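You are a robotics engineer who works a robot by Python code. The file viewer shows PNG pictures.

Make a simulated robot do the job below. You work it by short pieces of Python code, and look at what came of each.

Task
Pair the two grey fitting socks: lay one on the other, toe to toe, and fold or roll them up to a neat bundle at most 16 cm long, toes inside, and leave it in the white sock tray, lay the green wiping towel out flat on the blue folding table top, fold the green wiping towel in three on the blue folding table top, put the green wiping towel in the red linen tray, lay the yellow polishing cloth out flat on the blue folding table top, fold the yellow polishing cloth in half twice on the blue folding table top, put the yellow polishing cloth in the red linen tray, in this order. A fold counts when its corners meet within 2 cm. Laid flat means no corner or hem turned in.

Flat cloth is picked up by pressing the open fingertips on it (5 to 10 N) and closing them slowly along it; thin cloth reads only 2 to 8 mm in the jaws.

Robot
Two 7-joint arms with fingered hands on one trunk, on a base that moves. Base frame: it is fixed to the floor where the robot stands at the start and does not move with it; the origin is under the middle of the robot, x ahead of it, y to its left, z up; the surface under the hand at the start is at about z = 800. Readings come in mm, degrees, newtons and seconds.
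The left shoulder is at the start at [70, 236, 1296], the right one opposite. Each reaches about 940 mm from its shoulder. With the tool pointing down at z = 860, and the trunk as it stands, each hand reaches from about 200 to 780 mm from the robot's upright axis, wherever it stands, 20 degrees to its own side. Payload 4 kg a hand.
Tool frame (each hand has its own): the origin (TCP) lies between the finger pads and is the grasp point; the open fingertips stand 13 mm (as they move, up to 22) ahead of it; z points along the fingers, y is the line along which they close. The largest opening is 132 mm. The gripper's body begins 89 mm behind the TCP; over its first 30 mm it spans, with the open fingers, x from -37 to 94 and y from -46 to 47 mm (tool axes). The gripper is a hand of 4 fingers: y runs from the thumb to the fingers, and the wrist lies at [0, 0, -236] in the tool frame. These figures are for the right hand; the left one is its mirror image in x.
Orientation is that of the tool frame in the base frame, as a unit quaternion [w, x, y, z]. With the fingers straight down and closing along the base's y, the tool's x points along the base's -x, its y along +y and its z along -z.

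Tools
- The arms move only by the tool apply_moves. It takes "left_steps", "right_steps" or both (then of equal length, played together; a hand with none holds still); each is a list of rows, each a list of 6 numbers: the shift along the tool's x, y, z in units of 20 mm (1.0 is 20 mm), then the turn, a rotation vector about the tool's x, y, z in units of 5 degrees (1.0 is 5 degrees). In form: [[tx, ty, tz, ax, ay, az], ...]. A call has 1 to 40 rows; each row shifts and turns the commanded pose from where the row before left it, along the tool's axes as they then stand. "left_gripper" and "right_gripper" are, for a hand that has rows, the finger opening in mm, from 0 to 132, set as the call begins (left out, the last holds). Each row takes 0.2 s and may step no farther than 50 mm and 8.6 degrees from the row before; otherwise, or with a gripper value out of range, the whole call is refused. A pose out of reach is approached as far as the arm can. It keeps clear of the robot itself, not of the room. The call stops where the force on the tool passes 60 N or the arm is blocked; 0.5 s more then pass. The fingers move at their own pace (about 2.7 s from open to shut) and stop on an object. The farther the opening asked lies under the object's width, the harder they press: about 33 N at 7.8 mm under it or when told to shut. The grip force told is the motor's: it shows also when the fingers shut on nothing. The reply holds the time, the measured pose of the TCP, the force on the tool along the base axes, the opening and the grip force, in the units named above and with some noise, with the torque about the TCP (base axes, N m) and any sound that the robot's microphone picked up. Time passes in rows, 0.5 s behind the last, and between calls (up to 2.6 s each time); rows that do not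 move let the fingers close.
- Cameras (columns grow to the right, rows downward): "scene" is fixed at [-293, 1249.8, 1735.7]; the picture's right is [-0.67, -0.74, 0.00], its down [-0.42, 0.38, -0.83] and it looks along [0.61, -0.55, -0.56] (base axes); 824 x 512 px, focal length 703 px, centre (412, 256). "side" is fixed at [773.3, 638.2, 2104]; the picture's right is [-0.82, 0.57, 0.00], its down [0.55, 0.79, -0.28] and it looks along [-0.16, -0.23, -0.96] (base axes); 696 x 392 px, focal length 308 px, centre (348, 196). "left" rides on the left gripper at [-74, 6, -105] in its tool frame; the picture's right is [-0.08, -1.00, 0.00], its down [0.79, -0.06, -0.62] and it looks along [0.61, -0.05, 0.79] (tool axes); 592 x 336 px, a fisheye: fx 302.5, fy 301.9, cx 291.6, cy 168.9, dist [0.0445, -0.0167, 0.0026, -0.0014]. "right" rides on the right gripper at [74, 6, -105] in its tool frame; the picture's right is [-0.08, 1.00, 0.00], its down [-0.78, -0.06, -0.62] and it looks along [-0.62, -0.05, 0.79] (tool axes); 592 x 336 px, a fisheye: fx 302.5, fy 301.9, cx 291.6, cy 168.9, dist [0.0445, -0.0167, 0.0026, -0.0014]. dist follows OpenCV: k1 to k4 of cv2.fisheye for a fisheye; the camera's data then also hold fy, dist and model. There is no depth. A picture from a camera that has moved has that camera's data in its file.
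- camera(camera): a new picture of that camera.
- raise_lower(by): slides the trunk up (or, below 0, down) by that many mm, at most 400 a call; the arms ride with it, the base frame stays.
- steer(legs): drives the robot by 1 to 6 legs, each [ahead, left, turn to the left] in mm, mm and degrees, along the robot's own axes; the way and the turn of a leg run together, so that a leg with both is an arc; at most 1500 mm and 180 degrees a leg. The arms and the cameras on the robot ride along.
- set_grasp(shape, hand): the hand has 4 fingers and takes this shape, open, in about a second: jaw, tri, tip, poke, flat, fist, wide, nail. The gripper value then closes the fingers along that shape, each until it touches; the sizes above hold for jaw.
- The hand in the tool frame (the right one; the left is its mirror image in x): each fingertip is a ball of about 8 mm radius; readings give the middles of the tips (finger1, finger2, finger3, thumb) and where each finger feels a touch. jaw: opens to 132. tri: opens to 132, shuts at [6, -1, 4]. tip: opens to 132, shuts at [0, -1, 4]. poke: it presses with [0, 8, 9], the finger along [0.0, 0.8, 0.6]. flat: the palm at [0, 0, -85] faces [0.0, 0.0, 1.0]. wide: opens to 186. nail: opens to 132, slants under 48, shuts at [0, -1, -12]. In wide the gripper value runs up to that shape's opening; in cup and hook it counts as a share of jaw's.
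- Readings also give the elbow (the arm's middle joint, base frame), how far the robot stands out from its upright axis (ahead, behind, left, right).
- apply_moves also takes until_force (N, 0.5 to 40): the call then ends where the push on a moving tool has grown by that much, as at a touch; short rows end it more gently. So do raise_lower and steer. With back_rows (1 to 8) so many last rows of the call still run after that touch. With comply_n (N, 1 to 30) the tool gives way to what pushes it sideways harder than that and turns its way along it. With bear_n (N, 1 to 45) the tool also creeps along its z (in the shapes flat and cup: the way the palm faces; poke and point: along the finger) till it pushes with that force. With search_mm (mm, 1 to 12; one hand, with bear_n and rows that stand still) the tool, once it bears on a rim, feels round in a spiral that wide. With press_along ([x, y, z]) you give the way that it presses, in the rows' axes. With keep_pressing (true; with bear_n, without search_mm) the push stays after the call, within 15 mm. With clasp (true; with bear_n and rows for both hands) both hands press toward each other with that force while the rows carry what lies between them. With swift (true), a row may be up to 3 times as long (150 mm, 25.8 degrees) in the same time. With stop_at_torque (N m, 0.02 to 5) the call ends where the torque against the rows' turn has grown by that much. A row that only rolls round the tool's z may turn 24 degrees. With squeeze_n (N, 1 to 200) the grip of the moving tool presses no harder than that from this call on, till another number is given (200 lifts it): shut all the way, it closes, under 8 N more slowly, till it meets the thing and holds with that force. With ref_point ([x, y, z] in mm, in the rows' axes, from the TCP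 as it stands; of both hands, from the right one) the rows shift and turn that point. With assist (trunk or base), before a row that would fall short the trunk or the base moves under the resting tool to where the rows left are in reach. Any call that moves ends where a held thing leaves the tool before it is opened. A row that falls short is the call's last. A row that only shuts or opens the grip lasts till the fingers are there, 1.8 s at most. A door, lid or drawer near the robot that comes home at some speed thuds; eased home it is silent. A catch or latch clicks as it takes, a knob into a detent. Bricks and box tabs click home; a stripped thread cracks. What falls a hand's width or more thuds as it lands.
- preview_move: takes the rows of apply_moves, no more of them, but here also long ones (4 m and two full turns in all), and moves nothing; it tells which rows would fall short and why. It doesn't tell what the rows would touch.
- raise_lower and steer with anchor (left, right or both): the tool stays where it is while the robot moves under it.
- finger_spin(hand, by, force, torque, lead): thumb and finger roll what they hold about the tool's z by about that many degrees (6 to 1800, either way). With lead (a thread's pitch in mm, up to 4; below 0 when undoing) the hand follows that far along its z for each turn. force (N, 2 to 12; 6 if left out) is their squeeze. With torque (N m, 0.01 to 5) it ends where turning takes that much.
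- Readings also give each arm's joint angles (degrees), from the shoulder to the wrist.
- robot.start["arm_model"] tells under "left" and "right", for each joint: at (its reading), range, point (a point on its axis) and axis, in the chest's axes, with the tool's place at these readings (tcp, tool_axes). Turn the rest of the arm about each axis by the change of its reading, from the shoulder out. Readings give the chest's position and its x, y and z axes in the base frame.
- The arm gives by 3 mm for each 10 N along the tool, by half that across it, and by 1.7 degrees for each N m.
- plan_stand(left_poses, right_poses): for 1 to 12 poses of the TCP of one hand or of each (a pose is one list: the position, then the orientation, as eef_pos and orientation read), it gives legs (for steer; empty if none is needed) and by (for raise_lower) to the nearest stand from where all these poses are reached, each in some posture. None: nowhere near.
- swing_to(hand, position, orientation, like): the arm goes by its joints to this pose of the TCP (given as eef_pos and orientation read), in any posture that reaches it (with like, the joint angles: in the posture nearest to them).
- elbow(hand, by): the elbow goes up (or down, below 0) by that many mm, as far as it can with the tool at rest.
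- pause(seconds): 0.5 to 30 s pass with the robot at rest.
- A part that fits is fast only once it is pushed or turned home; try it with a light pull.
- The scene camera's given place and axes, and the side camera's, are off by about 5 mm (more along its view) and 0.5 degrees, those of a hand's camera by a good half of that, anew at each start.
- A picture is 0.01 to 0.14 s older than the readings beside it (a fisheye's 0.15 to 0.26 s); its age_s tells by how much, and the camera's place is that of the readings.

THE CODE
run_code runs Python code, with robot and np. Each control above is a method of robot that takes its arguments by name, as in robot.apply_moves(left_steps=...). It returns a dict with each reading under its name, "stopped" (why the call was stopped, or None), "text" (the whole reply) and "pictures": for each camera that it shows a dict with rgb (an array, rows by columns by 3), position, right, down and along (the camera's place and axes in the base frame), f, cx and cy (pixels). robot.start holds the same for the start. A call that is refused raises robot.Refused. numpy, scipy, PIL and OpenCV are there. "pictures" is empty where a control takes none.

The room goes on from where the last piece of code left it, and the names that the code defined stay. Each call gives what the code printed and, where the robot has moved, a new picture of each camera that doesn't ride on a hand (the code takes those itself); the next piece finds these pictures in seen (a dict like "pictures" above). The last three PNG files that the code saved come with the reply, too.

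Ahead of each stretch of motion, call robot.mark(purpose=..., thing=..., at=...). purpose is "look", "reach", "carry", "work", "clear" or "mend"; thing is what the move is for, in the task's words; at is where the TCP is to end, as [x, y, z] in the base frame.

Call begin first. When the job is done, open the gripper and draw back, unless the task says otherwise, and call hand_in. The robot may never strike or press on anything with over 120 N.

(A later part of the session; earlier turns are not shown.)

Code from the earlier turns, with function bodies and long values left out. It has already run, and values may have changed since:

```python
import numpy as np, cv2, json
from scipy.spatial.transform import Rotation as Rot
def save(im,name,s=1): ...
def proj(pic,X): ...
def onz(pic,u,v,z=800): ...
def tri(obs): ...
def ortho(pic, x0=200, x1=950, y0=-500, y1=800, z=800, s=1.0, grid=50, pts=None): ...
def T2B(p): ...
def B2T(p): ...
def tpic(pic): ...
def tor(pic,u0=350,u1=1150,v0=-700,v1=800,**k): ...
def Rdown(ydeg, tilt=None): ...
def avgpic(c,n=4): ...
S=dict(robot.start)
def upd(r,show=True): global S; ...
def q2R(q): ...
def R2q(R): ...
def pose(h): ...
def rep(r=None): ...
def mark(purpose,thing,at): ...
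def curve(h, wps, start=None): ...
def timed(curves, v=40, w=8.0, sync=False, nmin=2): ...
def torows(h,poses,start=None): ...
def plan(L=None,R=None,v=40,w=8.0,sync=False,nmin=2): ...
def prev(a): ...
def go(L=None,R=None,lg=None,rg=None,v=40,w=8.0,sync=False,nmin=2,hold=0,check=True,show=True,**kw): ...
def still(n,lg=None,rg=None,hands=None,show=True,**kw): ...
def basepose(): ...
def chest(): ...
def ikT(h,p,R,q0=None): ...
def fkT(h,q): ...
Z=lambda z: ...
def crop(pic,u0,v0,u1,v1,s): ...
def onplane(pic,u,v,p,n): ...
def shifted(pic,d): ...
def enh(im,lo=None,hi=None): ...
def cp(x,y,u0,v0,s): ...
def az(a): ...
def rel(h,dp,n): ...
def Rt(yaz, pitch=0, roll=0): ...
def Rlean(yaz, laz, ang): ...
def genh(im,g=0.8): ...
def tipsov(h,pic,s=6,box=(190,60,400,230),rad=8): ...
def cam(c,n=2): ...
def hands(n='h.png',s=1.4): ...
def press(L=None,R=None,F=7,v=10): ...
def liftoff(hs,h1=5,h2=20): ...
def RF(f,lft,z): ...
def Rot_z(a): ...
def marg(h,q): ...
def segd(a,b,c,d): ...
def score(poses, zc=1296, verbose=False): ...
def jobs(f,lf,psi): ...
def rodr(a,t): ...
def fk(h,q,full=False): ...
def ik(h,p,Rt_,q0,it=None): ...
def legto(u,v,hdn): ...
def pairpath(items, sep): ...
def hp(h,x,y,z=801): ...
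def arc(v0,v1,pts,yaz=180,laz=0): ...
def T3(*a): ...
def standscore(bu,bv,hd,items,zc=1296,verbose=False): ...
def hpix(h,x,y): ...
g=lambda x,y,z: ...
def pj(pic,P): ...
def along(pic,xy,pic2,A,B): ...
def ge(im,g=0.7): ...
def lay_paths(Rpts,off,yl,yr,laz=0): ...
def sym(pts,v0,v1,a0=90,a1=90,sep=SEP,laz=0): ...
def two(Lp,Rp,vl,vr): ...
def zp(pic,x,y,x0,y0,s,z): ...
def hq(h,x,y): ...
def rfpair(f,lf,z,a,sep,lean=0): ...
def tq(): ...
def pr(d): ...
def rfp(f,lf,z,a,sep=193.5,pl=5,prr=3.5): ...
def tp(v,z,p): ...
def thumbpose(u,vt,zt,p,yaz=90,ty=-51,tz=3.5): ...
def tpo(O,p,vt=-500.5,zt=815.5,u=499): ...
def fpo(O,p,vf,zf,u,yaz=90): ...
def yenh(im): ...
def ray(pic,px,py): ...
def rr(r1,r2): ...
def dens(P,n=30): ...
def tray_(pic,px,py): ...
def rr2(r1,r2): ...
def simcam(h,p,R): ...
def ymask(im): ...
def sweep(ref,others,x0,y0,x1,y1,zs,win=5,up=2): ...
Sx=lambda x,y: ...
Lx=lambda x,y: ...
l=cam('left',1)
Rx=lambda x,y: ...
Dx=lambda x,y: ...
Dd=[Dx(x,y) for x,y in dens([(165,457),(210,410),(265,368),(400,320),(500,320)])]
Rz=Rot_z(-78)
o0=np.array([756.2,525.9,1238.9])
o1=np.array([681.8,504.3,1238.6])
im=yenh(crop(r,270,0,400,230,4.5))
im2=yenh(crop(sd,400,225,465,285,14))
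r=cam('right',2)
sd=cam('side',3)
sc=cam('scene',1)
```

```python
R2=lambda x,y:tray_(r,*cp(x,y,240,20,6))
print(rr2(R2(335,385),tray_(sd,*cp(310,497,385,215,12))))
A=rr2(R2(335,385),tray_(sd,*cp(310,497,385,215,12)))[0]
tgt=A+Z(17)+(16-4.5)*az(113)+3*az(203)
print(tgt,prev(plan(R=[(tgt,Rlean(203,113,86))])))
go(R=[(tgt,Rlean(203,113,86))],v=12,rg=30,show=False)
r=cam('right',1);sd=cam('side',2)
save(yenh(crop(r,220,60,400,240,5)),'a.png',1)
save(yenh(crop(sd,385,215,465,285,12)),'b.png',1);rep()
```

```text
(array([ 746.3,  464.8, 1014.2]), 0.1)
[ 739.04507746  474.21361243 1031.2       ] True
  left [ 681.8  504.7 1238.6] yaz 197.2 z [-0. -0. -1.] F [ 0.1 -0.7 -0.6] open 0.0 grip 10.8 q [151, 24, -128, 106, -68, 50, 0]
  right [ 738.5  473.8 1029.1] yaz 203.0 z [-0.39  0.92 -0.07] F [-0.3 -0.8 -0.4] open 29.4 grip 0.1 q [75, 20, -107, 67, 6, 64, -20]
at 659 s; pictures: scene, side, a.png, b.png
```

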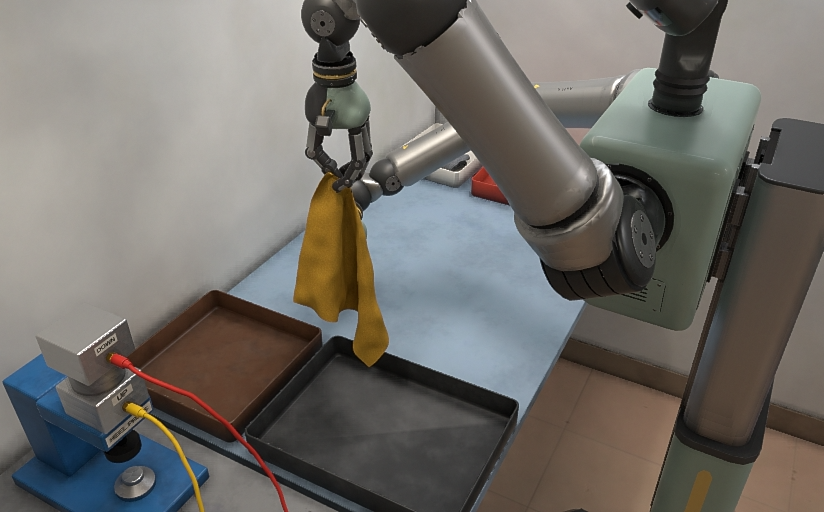

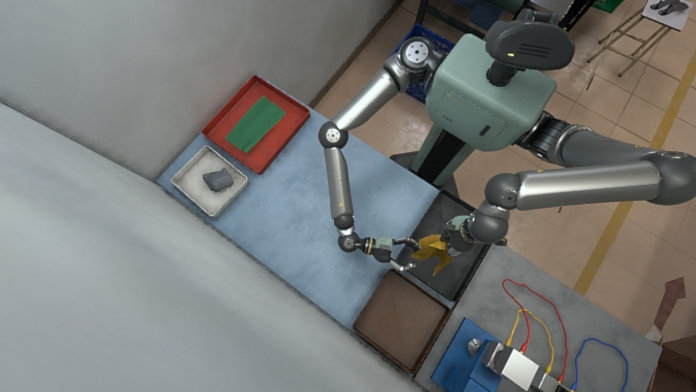

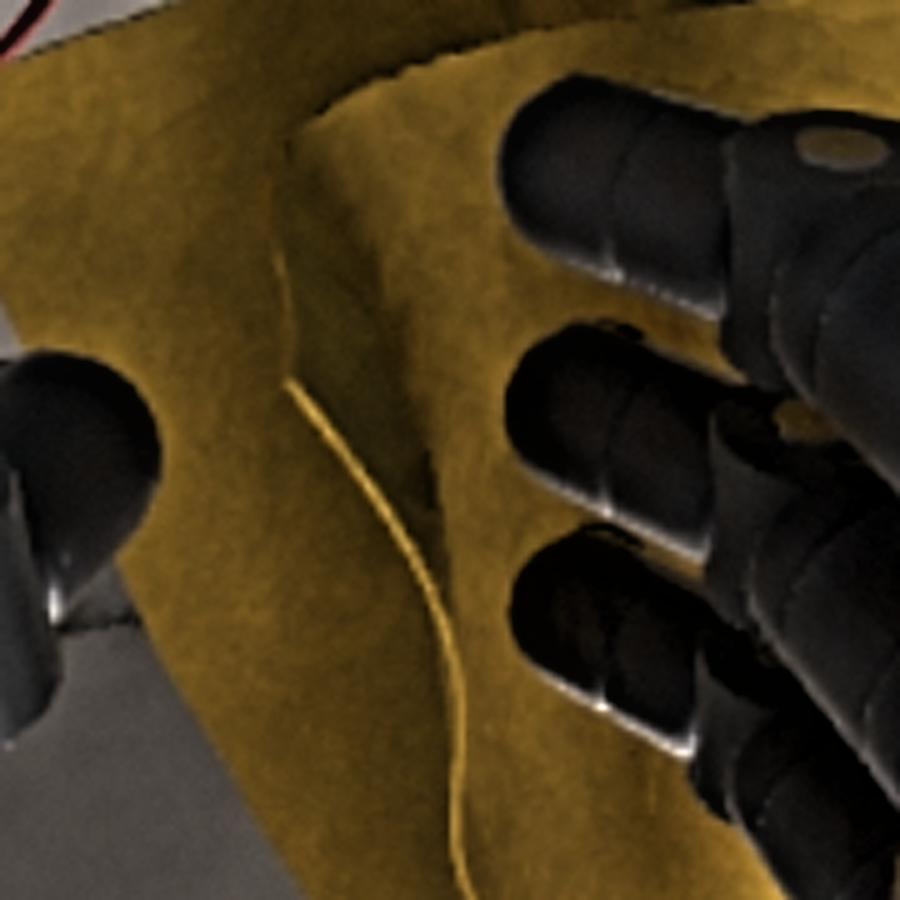

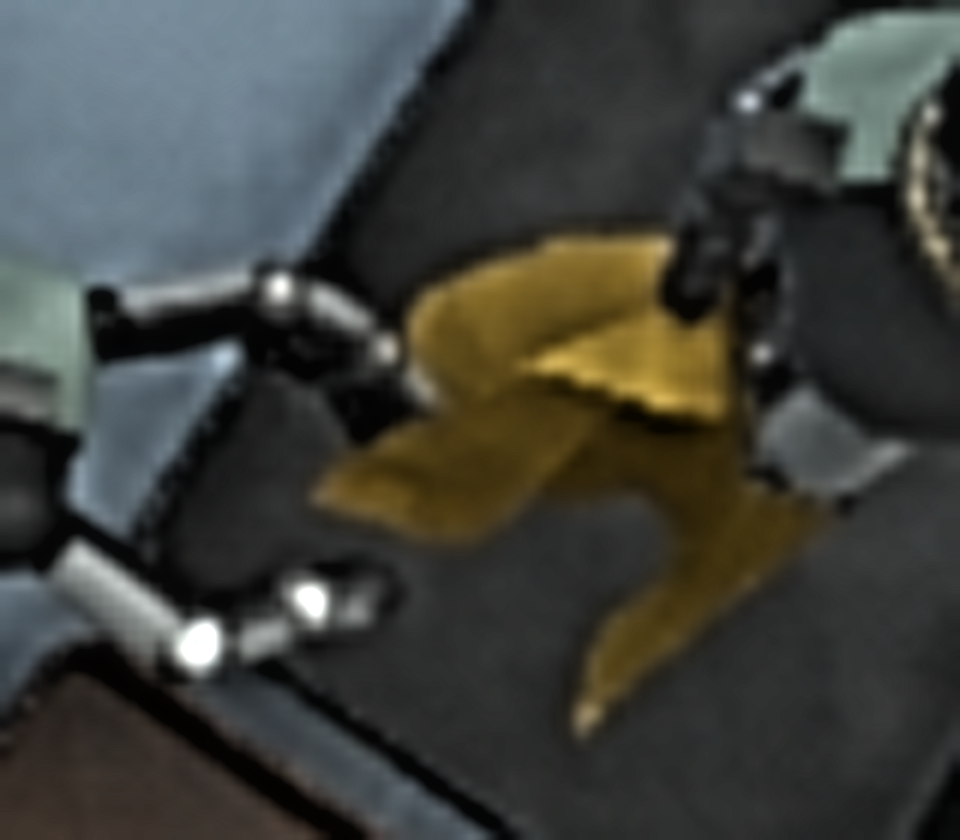

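```python
A2=rr2(tray_(r,*cp(288,380,220,60,5)),tray_(sd,*cp(310,497,385,215,12)))
p,R=pose('right');d=R.T@(A2[0]-p);print(A2,d.round(1))
if 8<d[0]<22 and -16<d[2]<-4:
    still(8,rg=0,squeeze_n=11)
    r=cam('right',1);save(yenh(crop(r,220,60,400,240,5)),'a.png',1)
```

```text
(array([ 747.4,  464.8, 1016.4]), 1.6) [ 13.5  -4.7 -10.8]
t 661.4 stopped: None
   > left_mean force: [0.2, 0.04, -0.22]
   > right_mean force: [0.01, -0.06, 0.11]
   > right joints allow a turn about the tool's z of: [260.0, -210.0]
   > stops so far: 1, the hardest at 92 N
  left [ 681.9  504.8 1238.5] yaz 197.2 z [-0. -0. -1.] F [-0.6 -0.3 -0.9] open 0.0 grip 11.0 q [151, 24, -128, 106, -68, 50, 0]
  right [ 739.   473.6 1029.2] yaz 203.0 z [-0.39  0.92 -0.07] F [ 0.2 -0.2  0.3] open 0.0 grip 11.3 q [75, 20, -107, 67, 6, 64, -20]
at 662 s; pictures: scene, side, a.png
```

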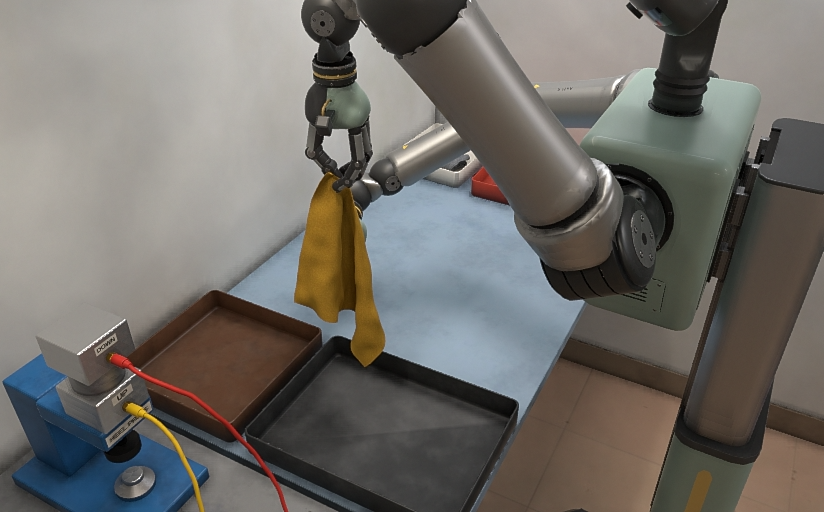

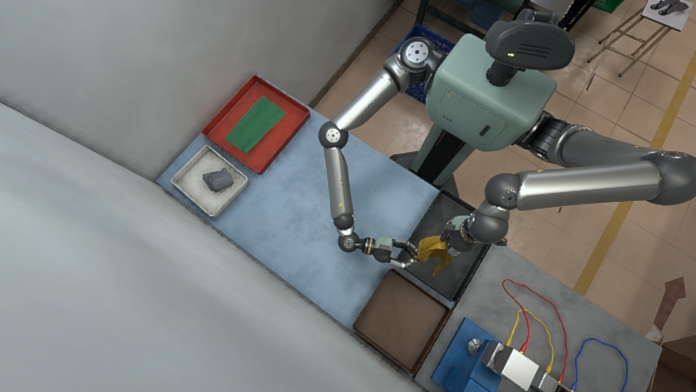

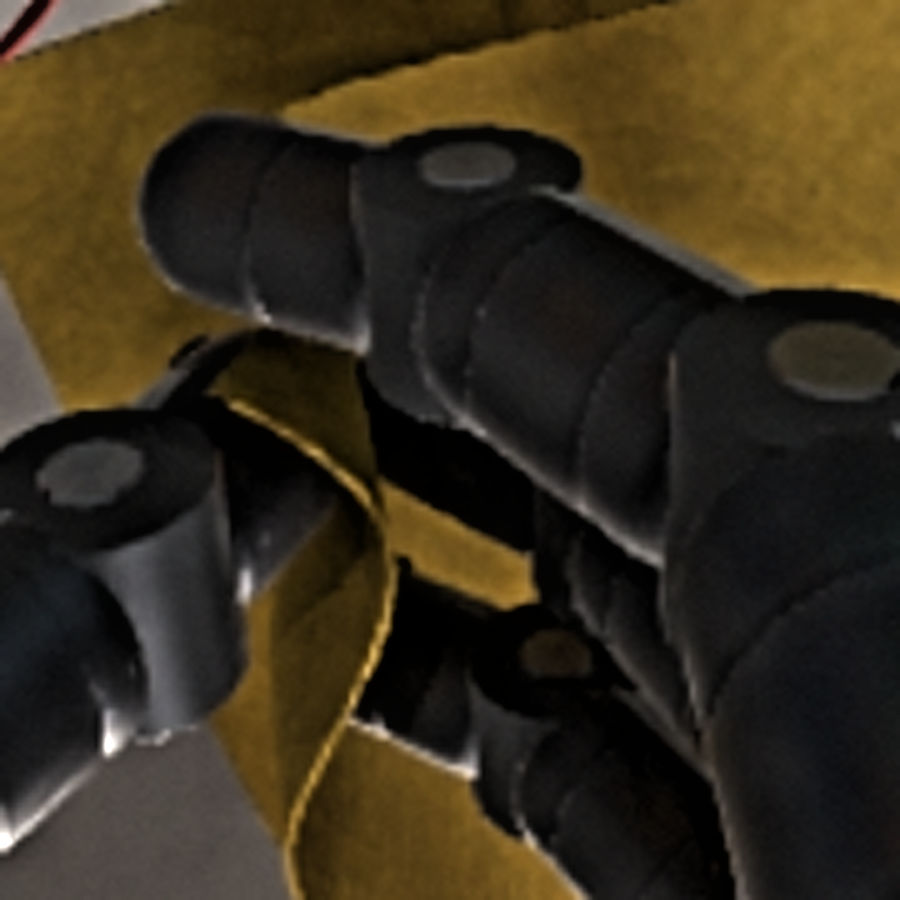

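```python
from scipy.spatial.transform import Slerp
pL,RL=pose('left');pR,RR=pose('right')
d0=pR-pL;n0=np.linalg.norm(d0);e0=d0/n0;e1=np.array([0.03,-1,0.]);e1/=np.linalg.norm(e1);om=np.arccos(e0@e1)
Lend=np.array([545,358,1125.])
Lw=[];Rw=[]
sl=Slerp([0,1],Rot.from_matrix([RR,Rdown(180)]))
for s in [0.2,0.4,0.6,0.8,1.0]:
    P=pL+(Lend-pL)*np.array([s,s,s**1.8]);e=(np.sin((1-s)*om)*e0+np.sin(s*om)*e1)/np.sin(om)
    Lw.append((P,Rdown(197+(222-197)*s)));Rw.append((P+e*(n0+(214-n0)*s-3*np.sin(np.pi*s)),sl(s).as_matrix()))
    print(Lw[-1][0].round(),Rw[-1][0].round())
print(prev(plan(L=Lw,R=Rw,v=22,sync=True)))
```

```text
[ 655.  475. 1232.] [ 708.  386. 1043.]
[ 627.  446. 1217.] [ 673.  306. 1061.]
[ 600.  417. 1193.] [ 635.  238. 1082.]
[ 572.  387. 1163.] [ 594.  183. 1105.]
[ 545.  358. 1125.] [ 551.  144. 1125.]
True
at 662 s; pictures: scene, side
```

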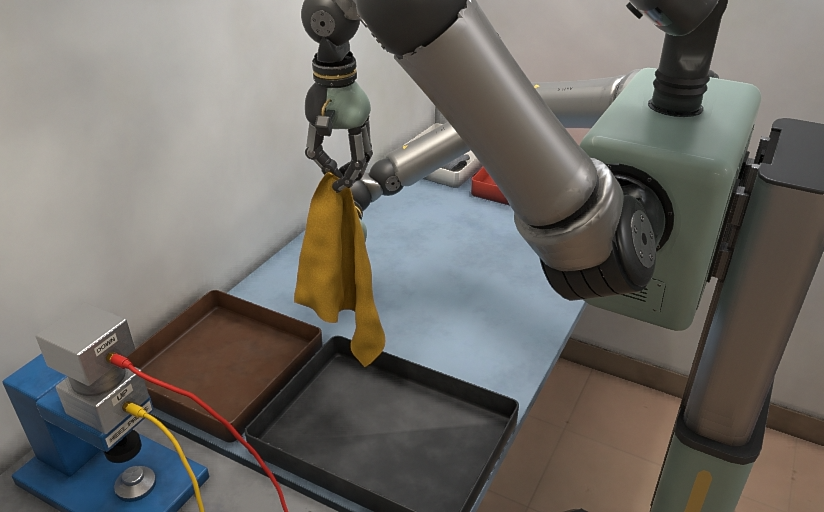

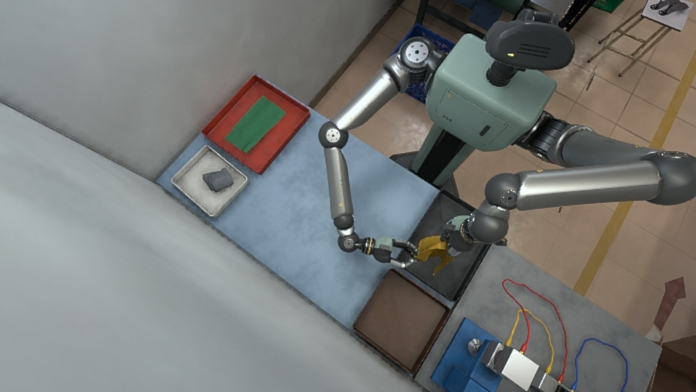

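```python
mark('carry','yellow polishing cloth',[548,251,1125])
go(L=Lw,R=Rw,v=22,w=6,sync=True)
l,r=hands('h.png')
```

```text
t 666.6 stopped: None
   > left joints allow a turn about the tool's z of: [250.0, -100.0]
   > right joints allow a turn about the tool's z of: [170.0, -170.0]
   > stops so far: 1, the hardest at 92 N
  left [ 545.4  357.8 1123.5] yaz 221.9 z [ 0.    0.01 -1.  ] F [-0.4  0.1  0.9] open 0.0 grip 10.7 q [136, 13, -105, 127, -59, 33, 70]
  right [ 550.7  146.5 1129.5] yaz 179.7 z [-0.01 -0.   -1.  ] F [-0.3 -0.1  0.4] open 0.0 grip 11.7 q [147, 46, -122, 141, -69, 33, 0]
at 667 s; pictures: scene, side, h.png
```

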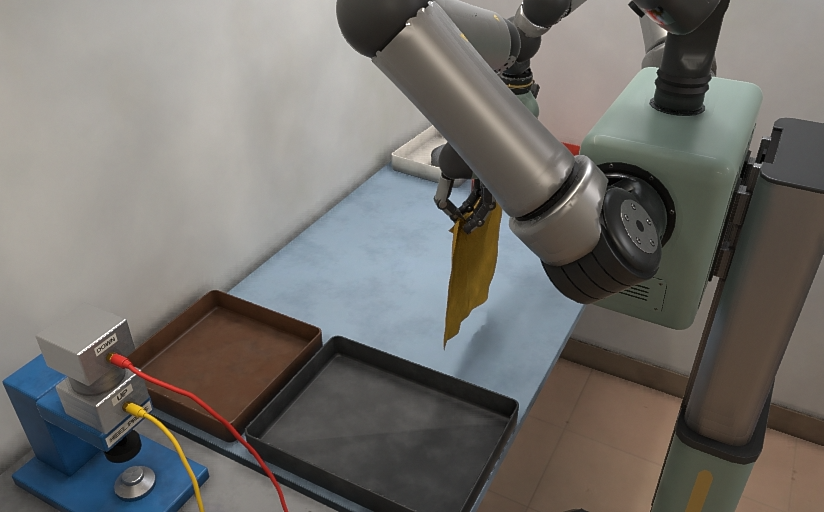

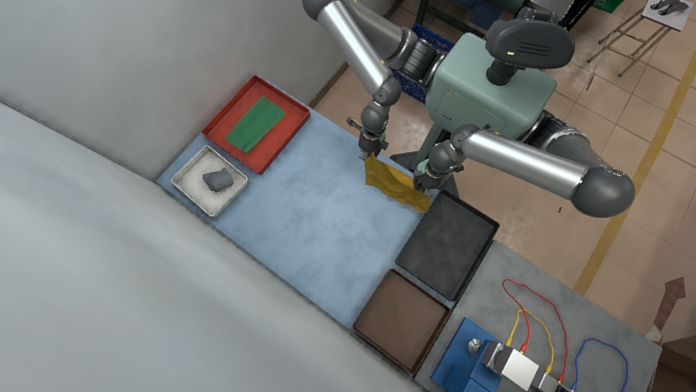

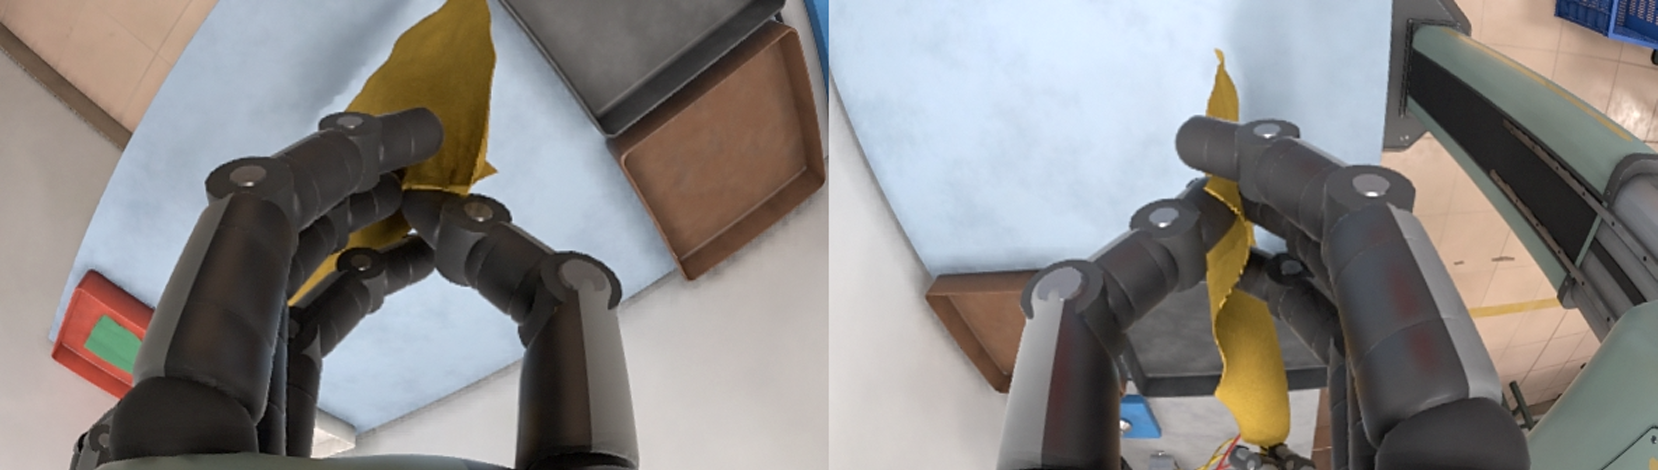

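```python
sc=cam('scene',2);sd=cam('side',3);l,r=hands('h.png')
save(yenh(crop(sc,420,180,530,365,5.5)),'a.png',1)
save(yenh(crop(sd,345,135,455,230,10)),'b.png',1)
```

```text
at 668 s; pictures: h.png, a.png, b.png
```

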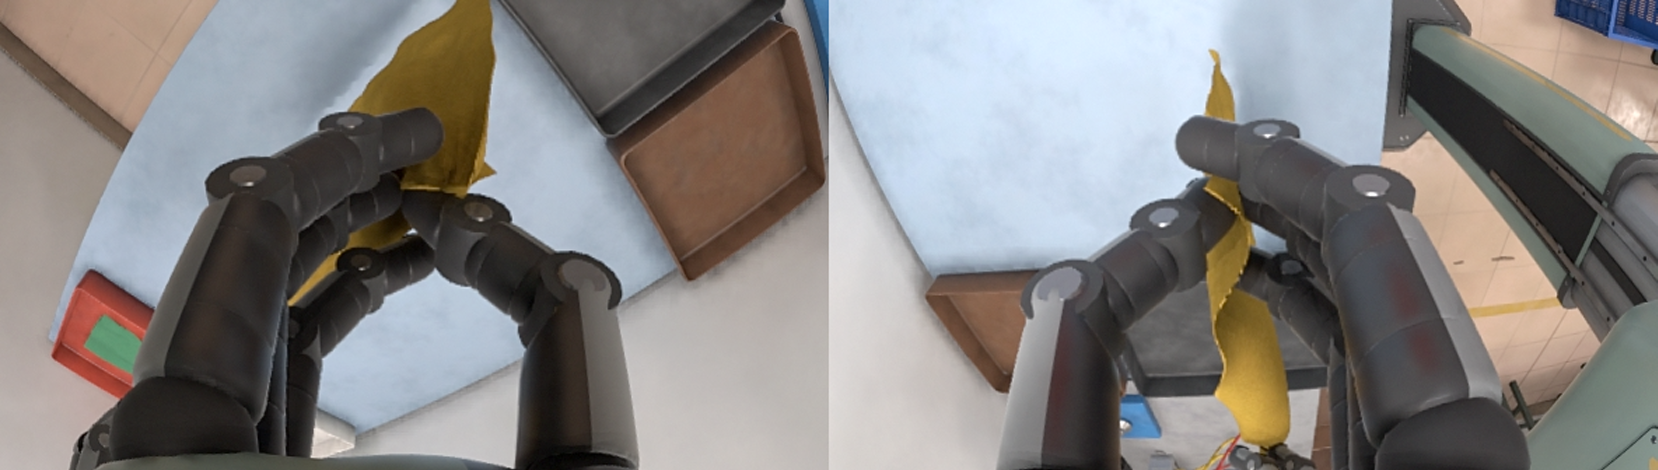

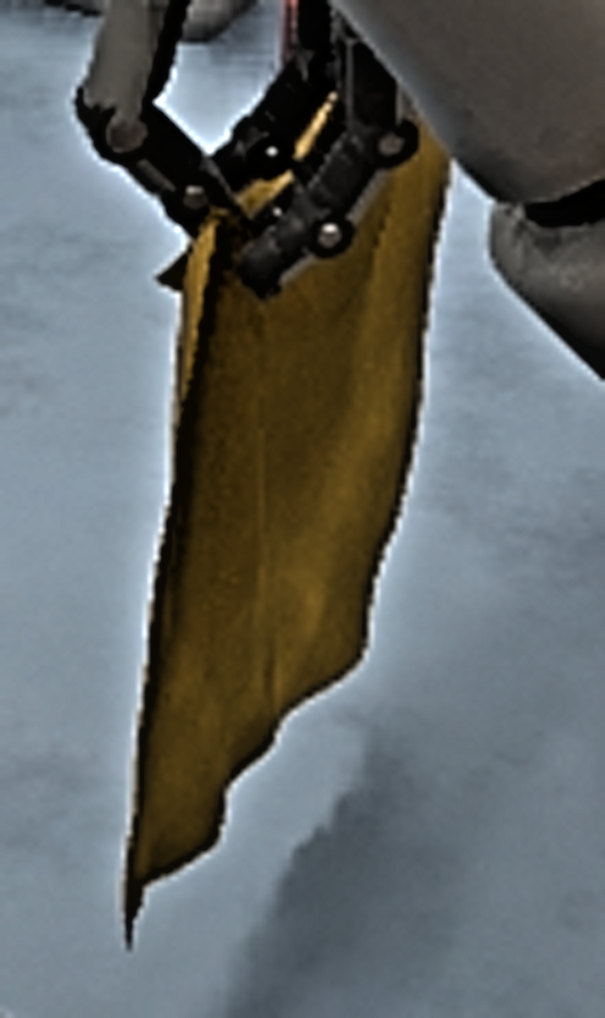

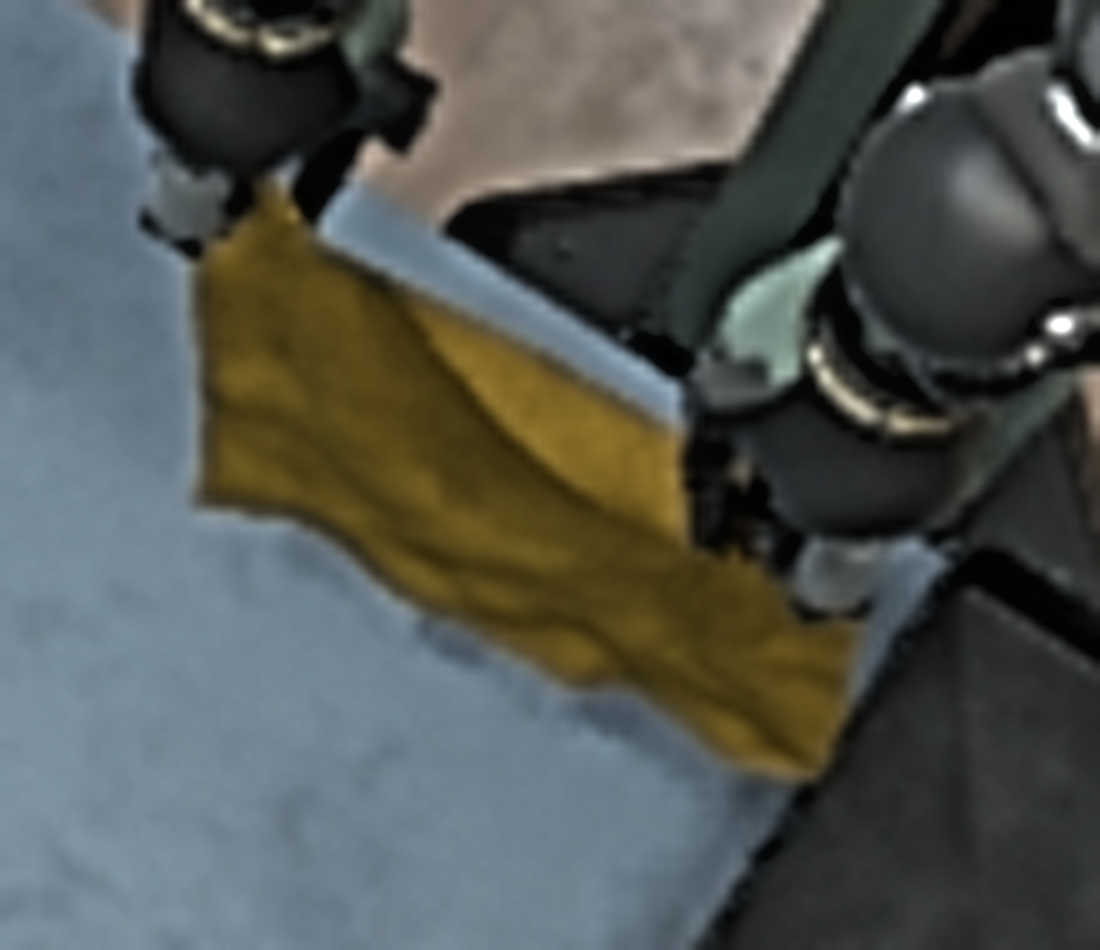

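```python
Sx=lambda x,y:tray_(sc,*cp(x,y,420,180,5.5));Dx=lambda x,y:tray_(sd,*cp(x,y,345,135,10))
print('C',rr2(Sx(128,948),Dx(815,778)))
print('D',rr2(Sx(362,660),Dx(198,500)),rr2(Sx(362,660),tray_(*hq('r',1212,50))),rr2(Dx(198,500),tray_(*hq('r',1212,50))))
print('B tip',rr2(Sx(158,280),tray_(*hq('l',496,173))))
Rd=[tray_(*hq('r',x,y)) for x,y in dens([(1212,290),(1215,330),(1222,370),(1215,392),(1235,425),(1250,440)])]
for x,y in [(400,300),(440,355),(490,420),(550,470),(620,510),(685,535)]:
    o=[rr2(Dx(x,y),q) for q in Rd];k=int(np.argmin([e[1] for e in o]));print('flap',(x,y),o[k],k)
```

```text
C (array([539.4, 436.5, 894.3]), 2.1)
D (array([566.2, 157.9, 812.1]), 7.8) (array([570.7, 166.8, 816.1]), 7.6) (array([572.7, 160.9, 846.1]), 0.9)
B tip (array([ 560.2,  386.1, 1115.1]), 3.2)
flap (400, 300) (array([ 562.9,  218.2, 1138.1]), 0.1) 59
flap (440, 355) (array([ 565.6,  238.4, 1122.7]), 0.1) 57
flap (490, 420) (array([ 568.7,  263.6, 1105.2]), 0.1) 57
flap (550, 470) (array([ 573.4,  290.5, 1109. ]), 0.2) 95
flap (620, 510) (array([ 570.5,  317.5, 1105.1]), 0.3) 109
flap (685, 535) (array([ 565.2,  340.4, 1105.6]), 0.0) 128
at 668 s; pictures: none, as the robot has not moved
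```

```python
mark('carry','yellow polishing cloth',[790,215,835])
W=[(528,1112,1070,112,338),(540,1084,1039,102,330),(590,1059,1014,100,328),(690,959,914,100,328),(745,904,859,100,328)]
Lw=[((u,vl,zl),Rdown(222)) for u,zr,zl,vr,vl in W];Rw=[((u,vr,zr),Rdown(180)) for u,zr,zl,vr,vl in W]
go(L=Lw[:1],R=Rw[:1],v=12,hold=2,show=False)
go(L=Lw[1:],R=Rw[1:],v=18,sync=True)
sc=cam('scene',2);sd=cam('side',3);l,r=hands('h.png')
save(np.hstack([tor(sc,480,900,20,440,s=2),tor(sd,480,900,20,440,s=2)]),'a.png',1)
```

```text
right hand would fall short: row 4, 5, 6 (row 4: joint 4, 5 at its end (1 is at the shoulder); short by 3.0 mm and 0.0 degrees; the last pose is in reach with the trunk moved by -50.0 mm; with assist the robot looks for a place from which the rows are in reach)
left fingertips at the last pose, as now bent (base frame): [[360.0, 510.0, 1068.0], [376.0, 490.0, 1065.0], [403.0, 492.0, 1069.0], [384.0, 505.0, 1069.0]]
right fingertips at the last pose, as now bent (base frame): [[471.0, 266.0, 1107.0], [450.0, 282.0, 1102.0], [450.0, 307.0, 1107.0], [465.0, 288.0, 1106.0]]
Traceback (most recent call last):
  File "code266", line 4, in <module>
    go(L=Lw[:1],R=Rw[:1],v=12,hold=2,show=False)
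    ~~^^^^^^^^^^^^^^^^^^^^^^^^^^^^^^^^^^^^^^^^^^
  File "code7", line 76, in go
    if check and not prev(a): raise RuntimeError('out of reach')
                              ^^^^^^^^^^^^^^^^^^^^^^^^^^^^^^^^^^
RuntimeError: out of reach
at 668 s; pictures: scene, side
```

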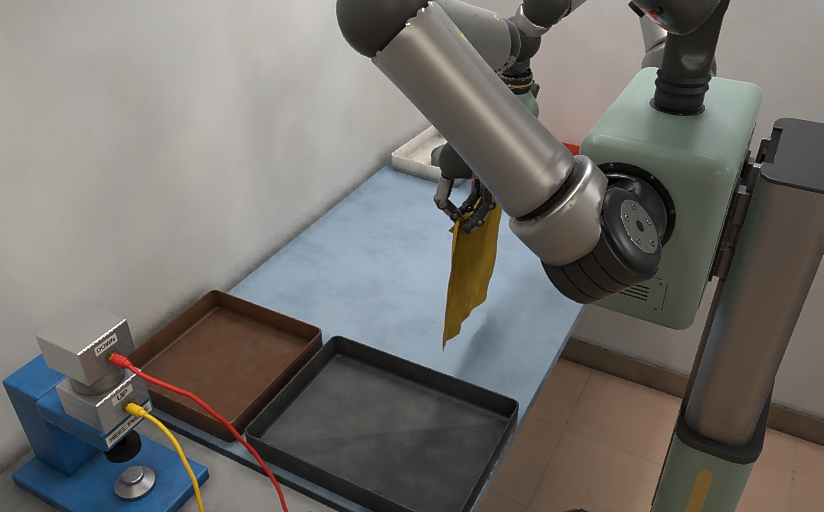

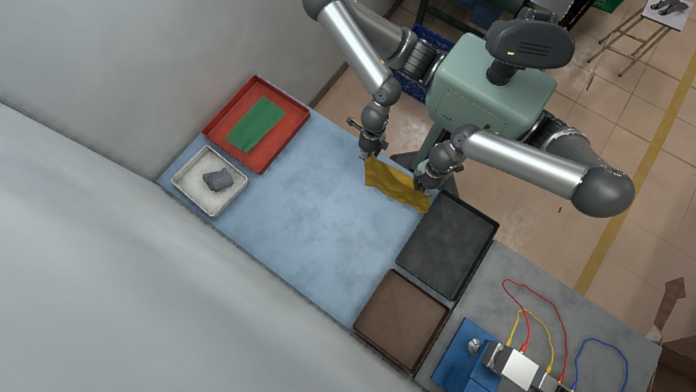

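```python
W=[(538,1110,1068,112,338,10),(545,1084,1039,102,330,12),(595,1059,1014,100,328,12),(695,959,914,100,328,8),(750,904,859,100,328,4)]
Lw=[((u,vl,zl),Rdown(222)) for u,zr,zl,vr,vl,a in W];Rw=[((u,vr,zr),Rlean(180,180,a)) for u,zr,zl,vr,vl,a in W]
assert prev(plan(L=Lw,R=Rw,v=18,sync=True))
go(L=Lw[:1],R=Rw[:1],v=12,hold=2,show=False)
go(L=Lw[1:],R=Rw[1:],v=18,sync=True)
sc=cam('scene',2);sd=cam('side',3);l,r=hands('h.png')
save(np.hstack([tor(sc,480,900,20,440,s=2),tor(sd,480,900,20,440,s=2)]),'a.png',1)
```

```text
t 674.3 stopped: None
   > left joints allow a turn about the tool's z of: [220.0, -150.0]
   > right joints allow a turn about the tool's z of: [210.0, -140.0]
   > stops so far: 1, the hardest at 92 N
  left [749.  330.1 859. ] yaz 222.3 z [ 0.  0. -1.] F [-0.3  0.   0.3] open 0.0 grip 11.3 q [98, -3, -127, 76, -55, 16, 35]
  right [750.6 101.7 903.7] yaz 180.2 z [-0.07 -0.   -1.  ] F [-0.5 -0.3  0. ] open 0.0 grip 10.8 q [103, 34, -124, 90, -65, 14, -37]
at 674 s; pictures: scene, side, h.png, a.png
```

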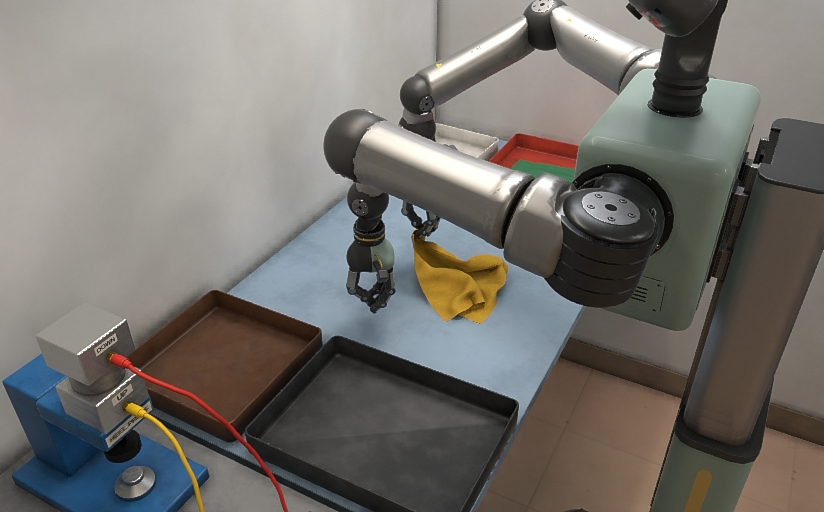

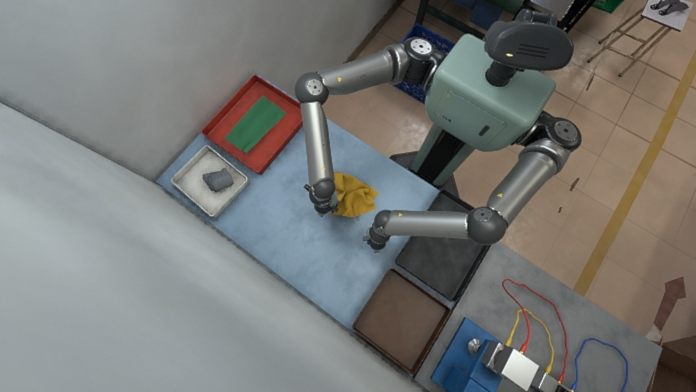

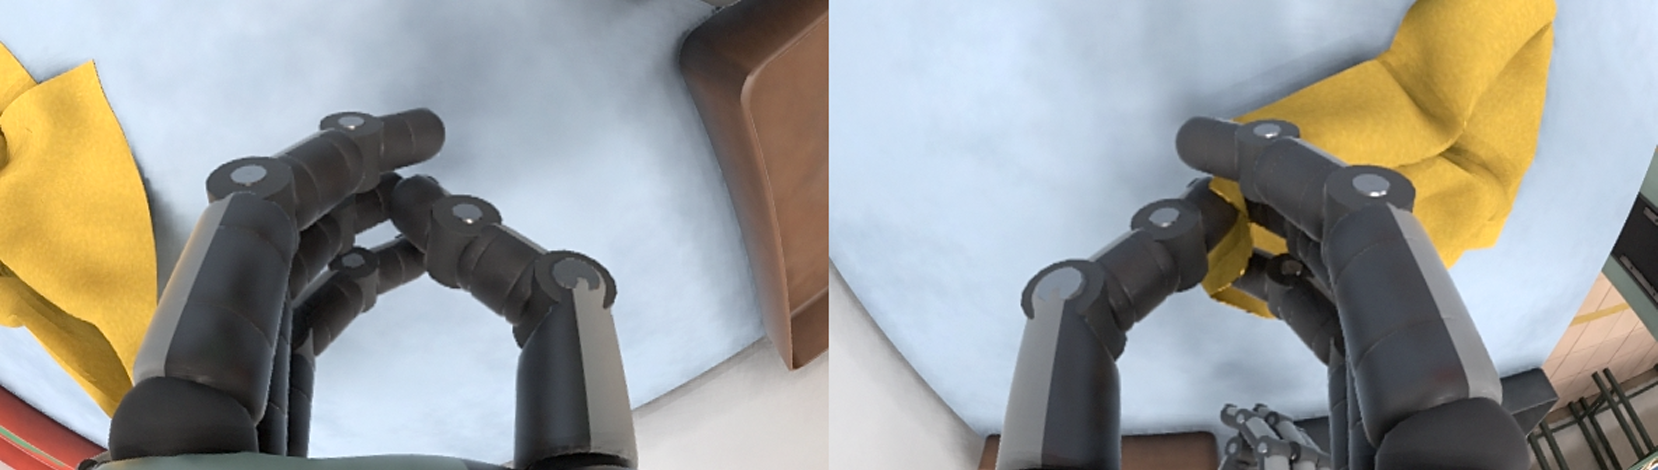

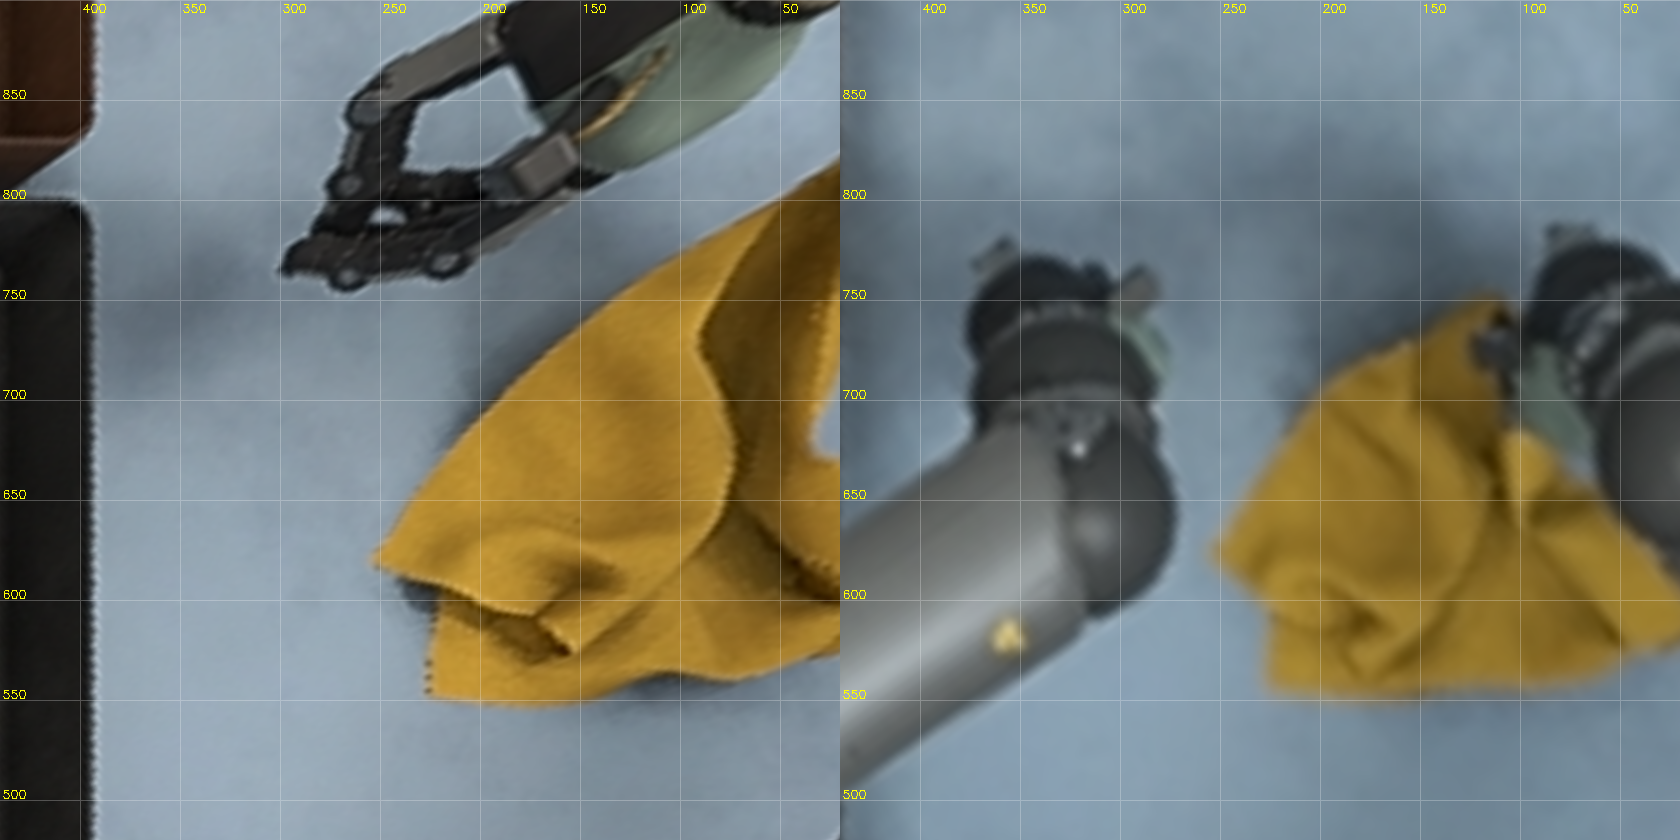

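```python
mark('mend','yellow polishing cloth',[640,200,965])
Lw=[((715,350,930),Rlean(200,270,30)),((650,335,985),Rlean(180,270,78))]
Rw=[((680,110,1040),Rdown(180)),((645,115,1130),Rdown(180)),((640,115,1222),Rdown(180))]
print(prev(plan(L=Lw,R=Rw,v=22)))
go(L=Lw,R=Rw,v=22,lg=50,hold=3)
print(B2T(S['left_elbow']).round(),B2T(S['right_elbow']).round())
```

```text
True
t 679.1 stopped: None
   > left_mean force: [0.27, 0.1, -0.05]
   > right_mean force: [0.06, -0.01, -0.24]
   > left joints allow a turn about the tool's z of: [150.0, -210.0]
   > right joints allow a turn about the tool's z of: [190.0, -150.0]
   > stops so far: 1, the hardest at 92 N
  left [651.4 334.2 985.7] yaz 179.9 z [-0.   -0.98 -0.21] F [-0.2 -0.8  0.9] open 49.1 grip 0.0 q [80, 49, -122, 110, 12, 25, -28]
  right [ 638.8  112.3 1222.1] yaz 180.2 z [ 0.  0. -1.] F [0.  0.1 0. ] open 0.0 grip 11.1 q [153, 40, -127, 116, -79, 44, -26]
[ 515.  837. 1235.] [ 411.  -83. 1536.]
at 679 s; pictures: scene, side
```

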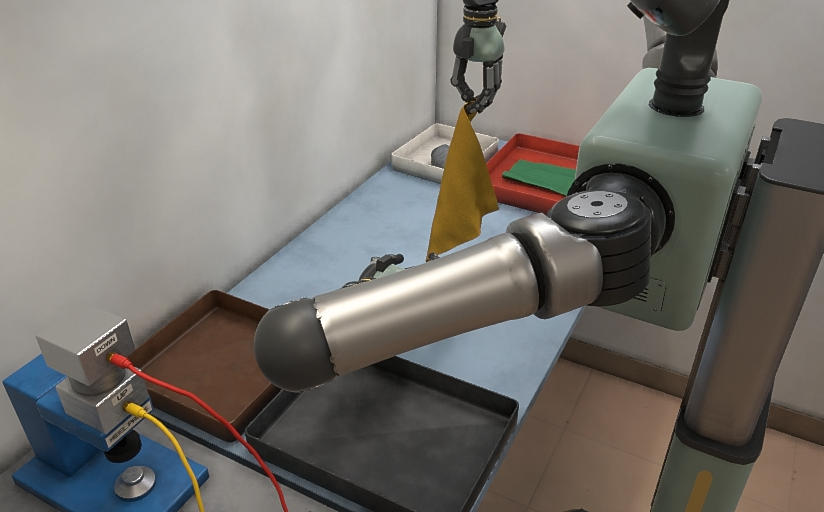

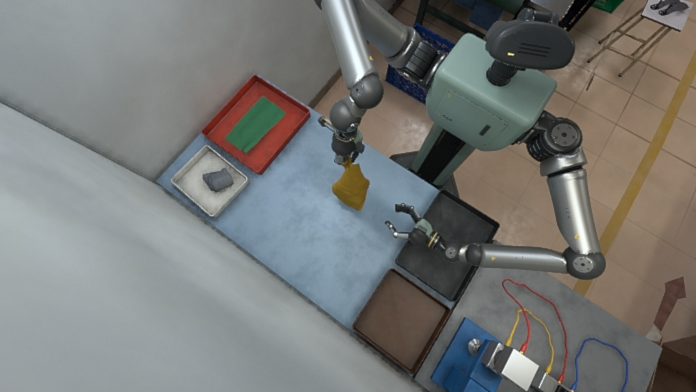

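```python
sc=cam('scene',2);sd=cam('side',3);l,r=hands('h.png')
save(yenh(crop(sd,305,135,425,235,9)),'b.png',1)
save(yenh(crop(sc,380,100,540,340,4.2)),'a.png',1)
```

```text
at 683 s; pictures: h.png, b.png, a.png
```

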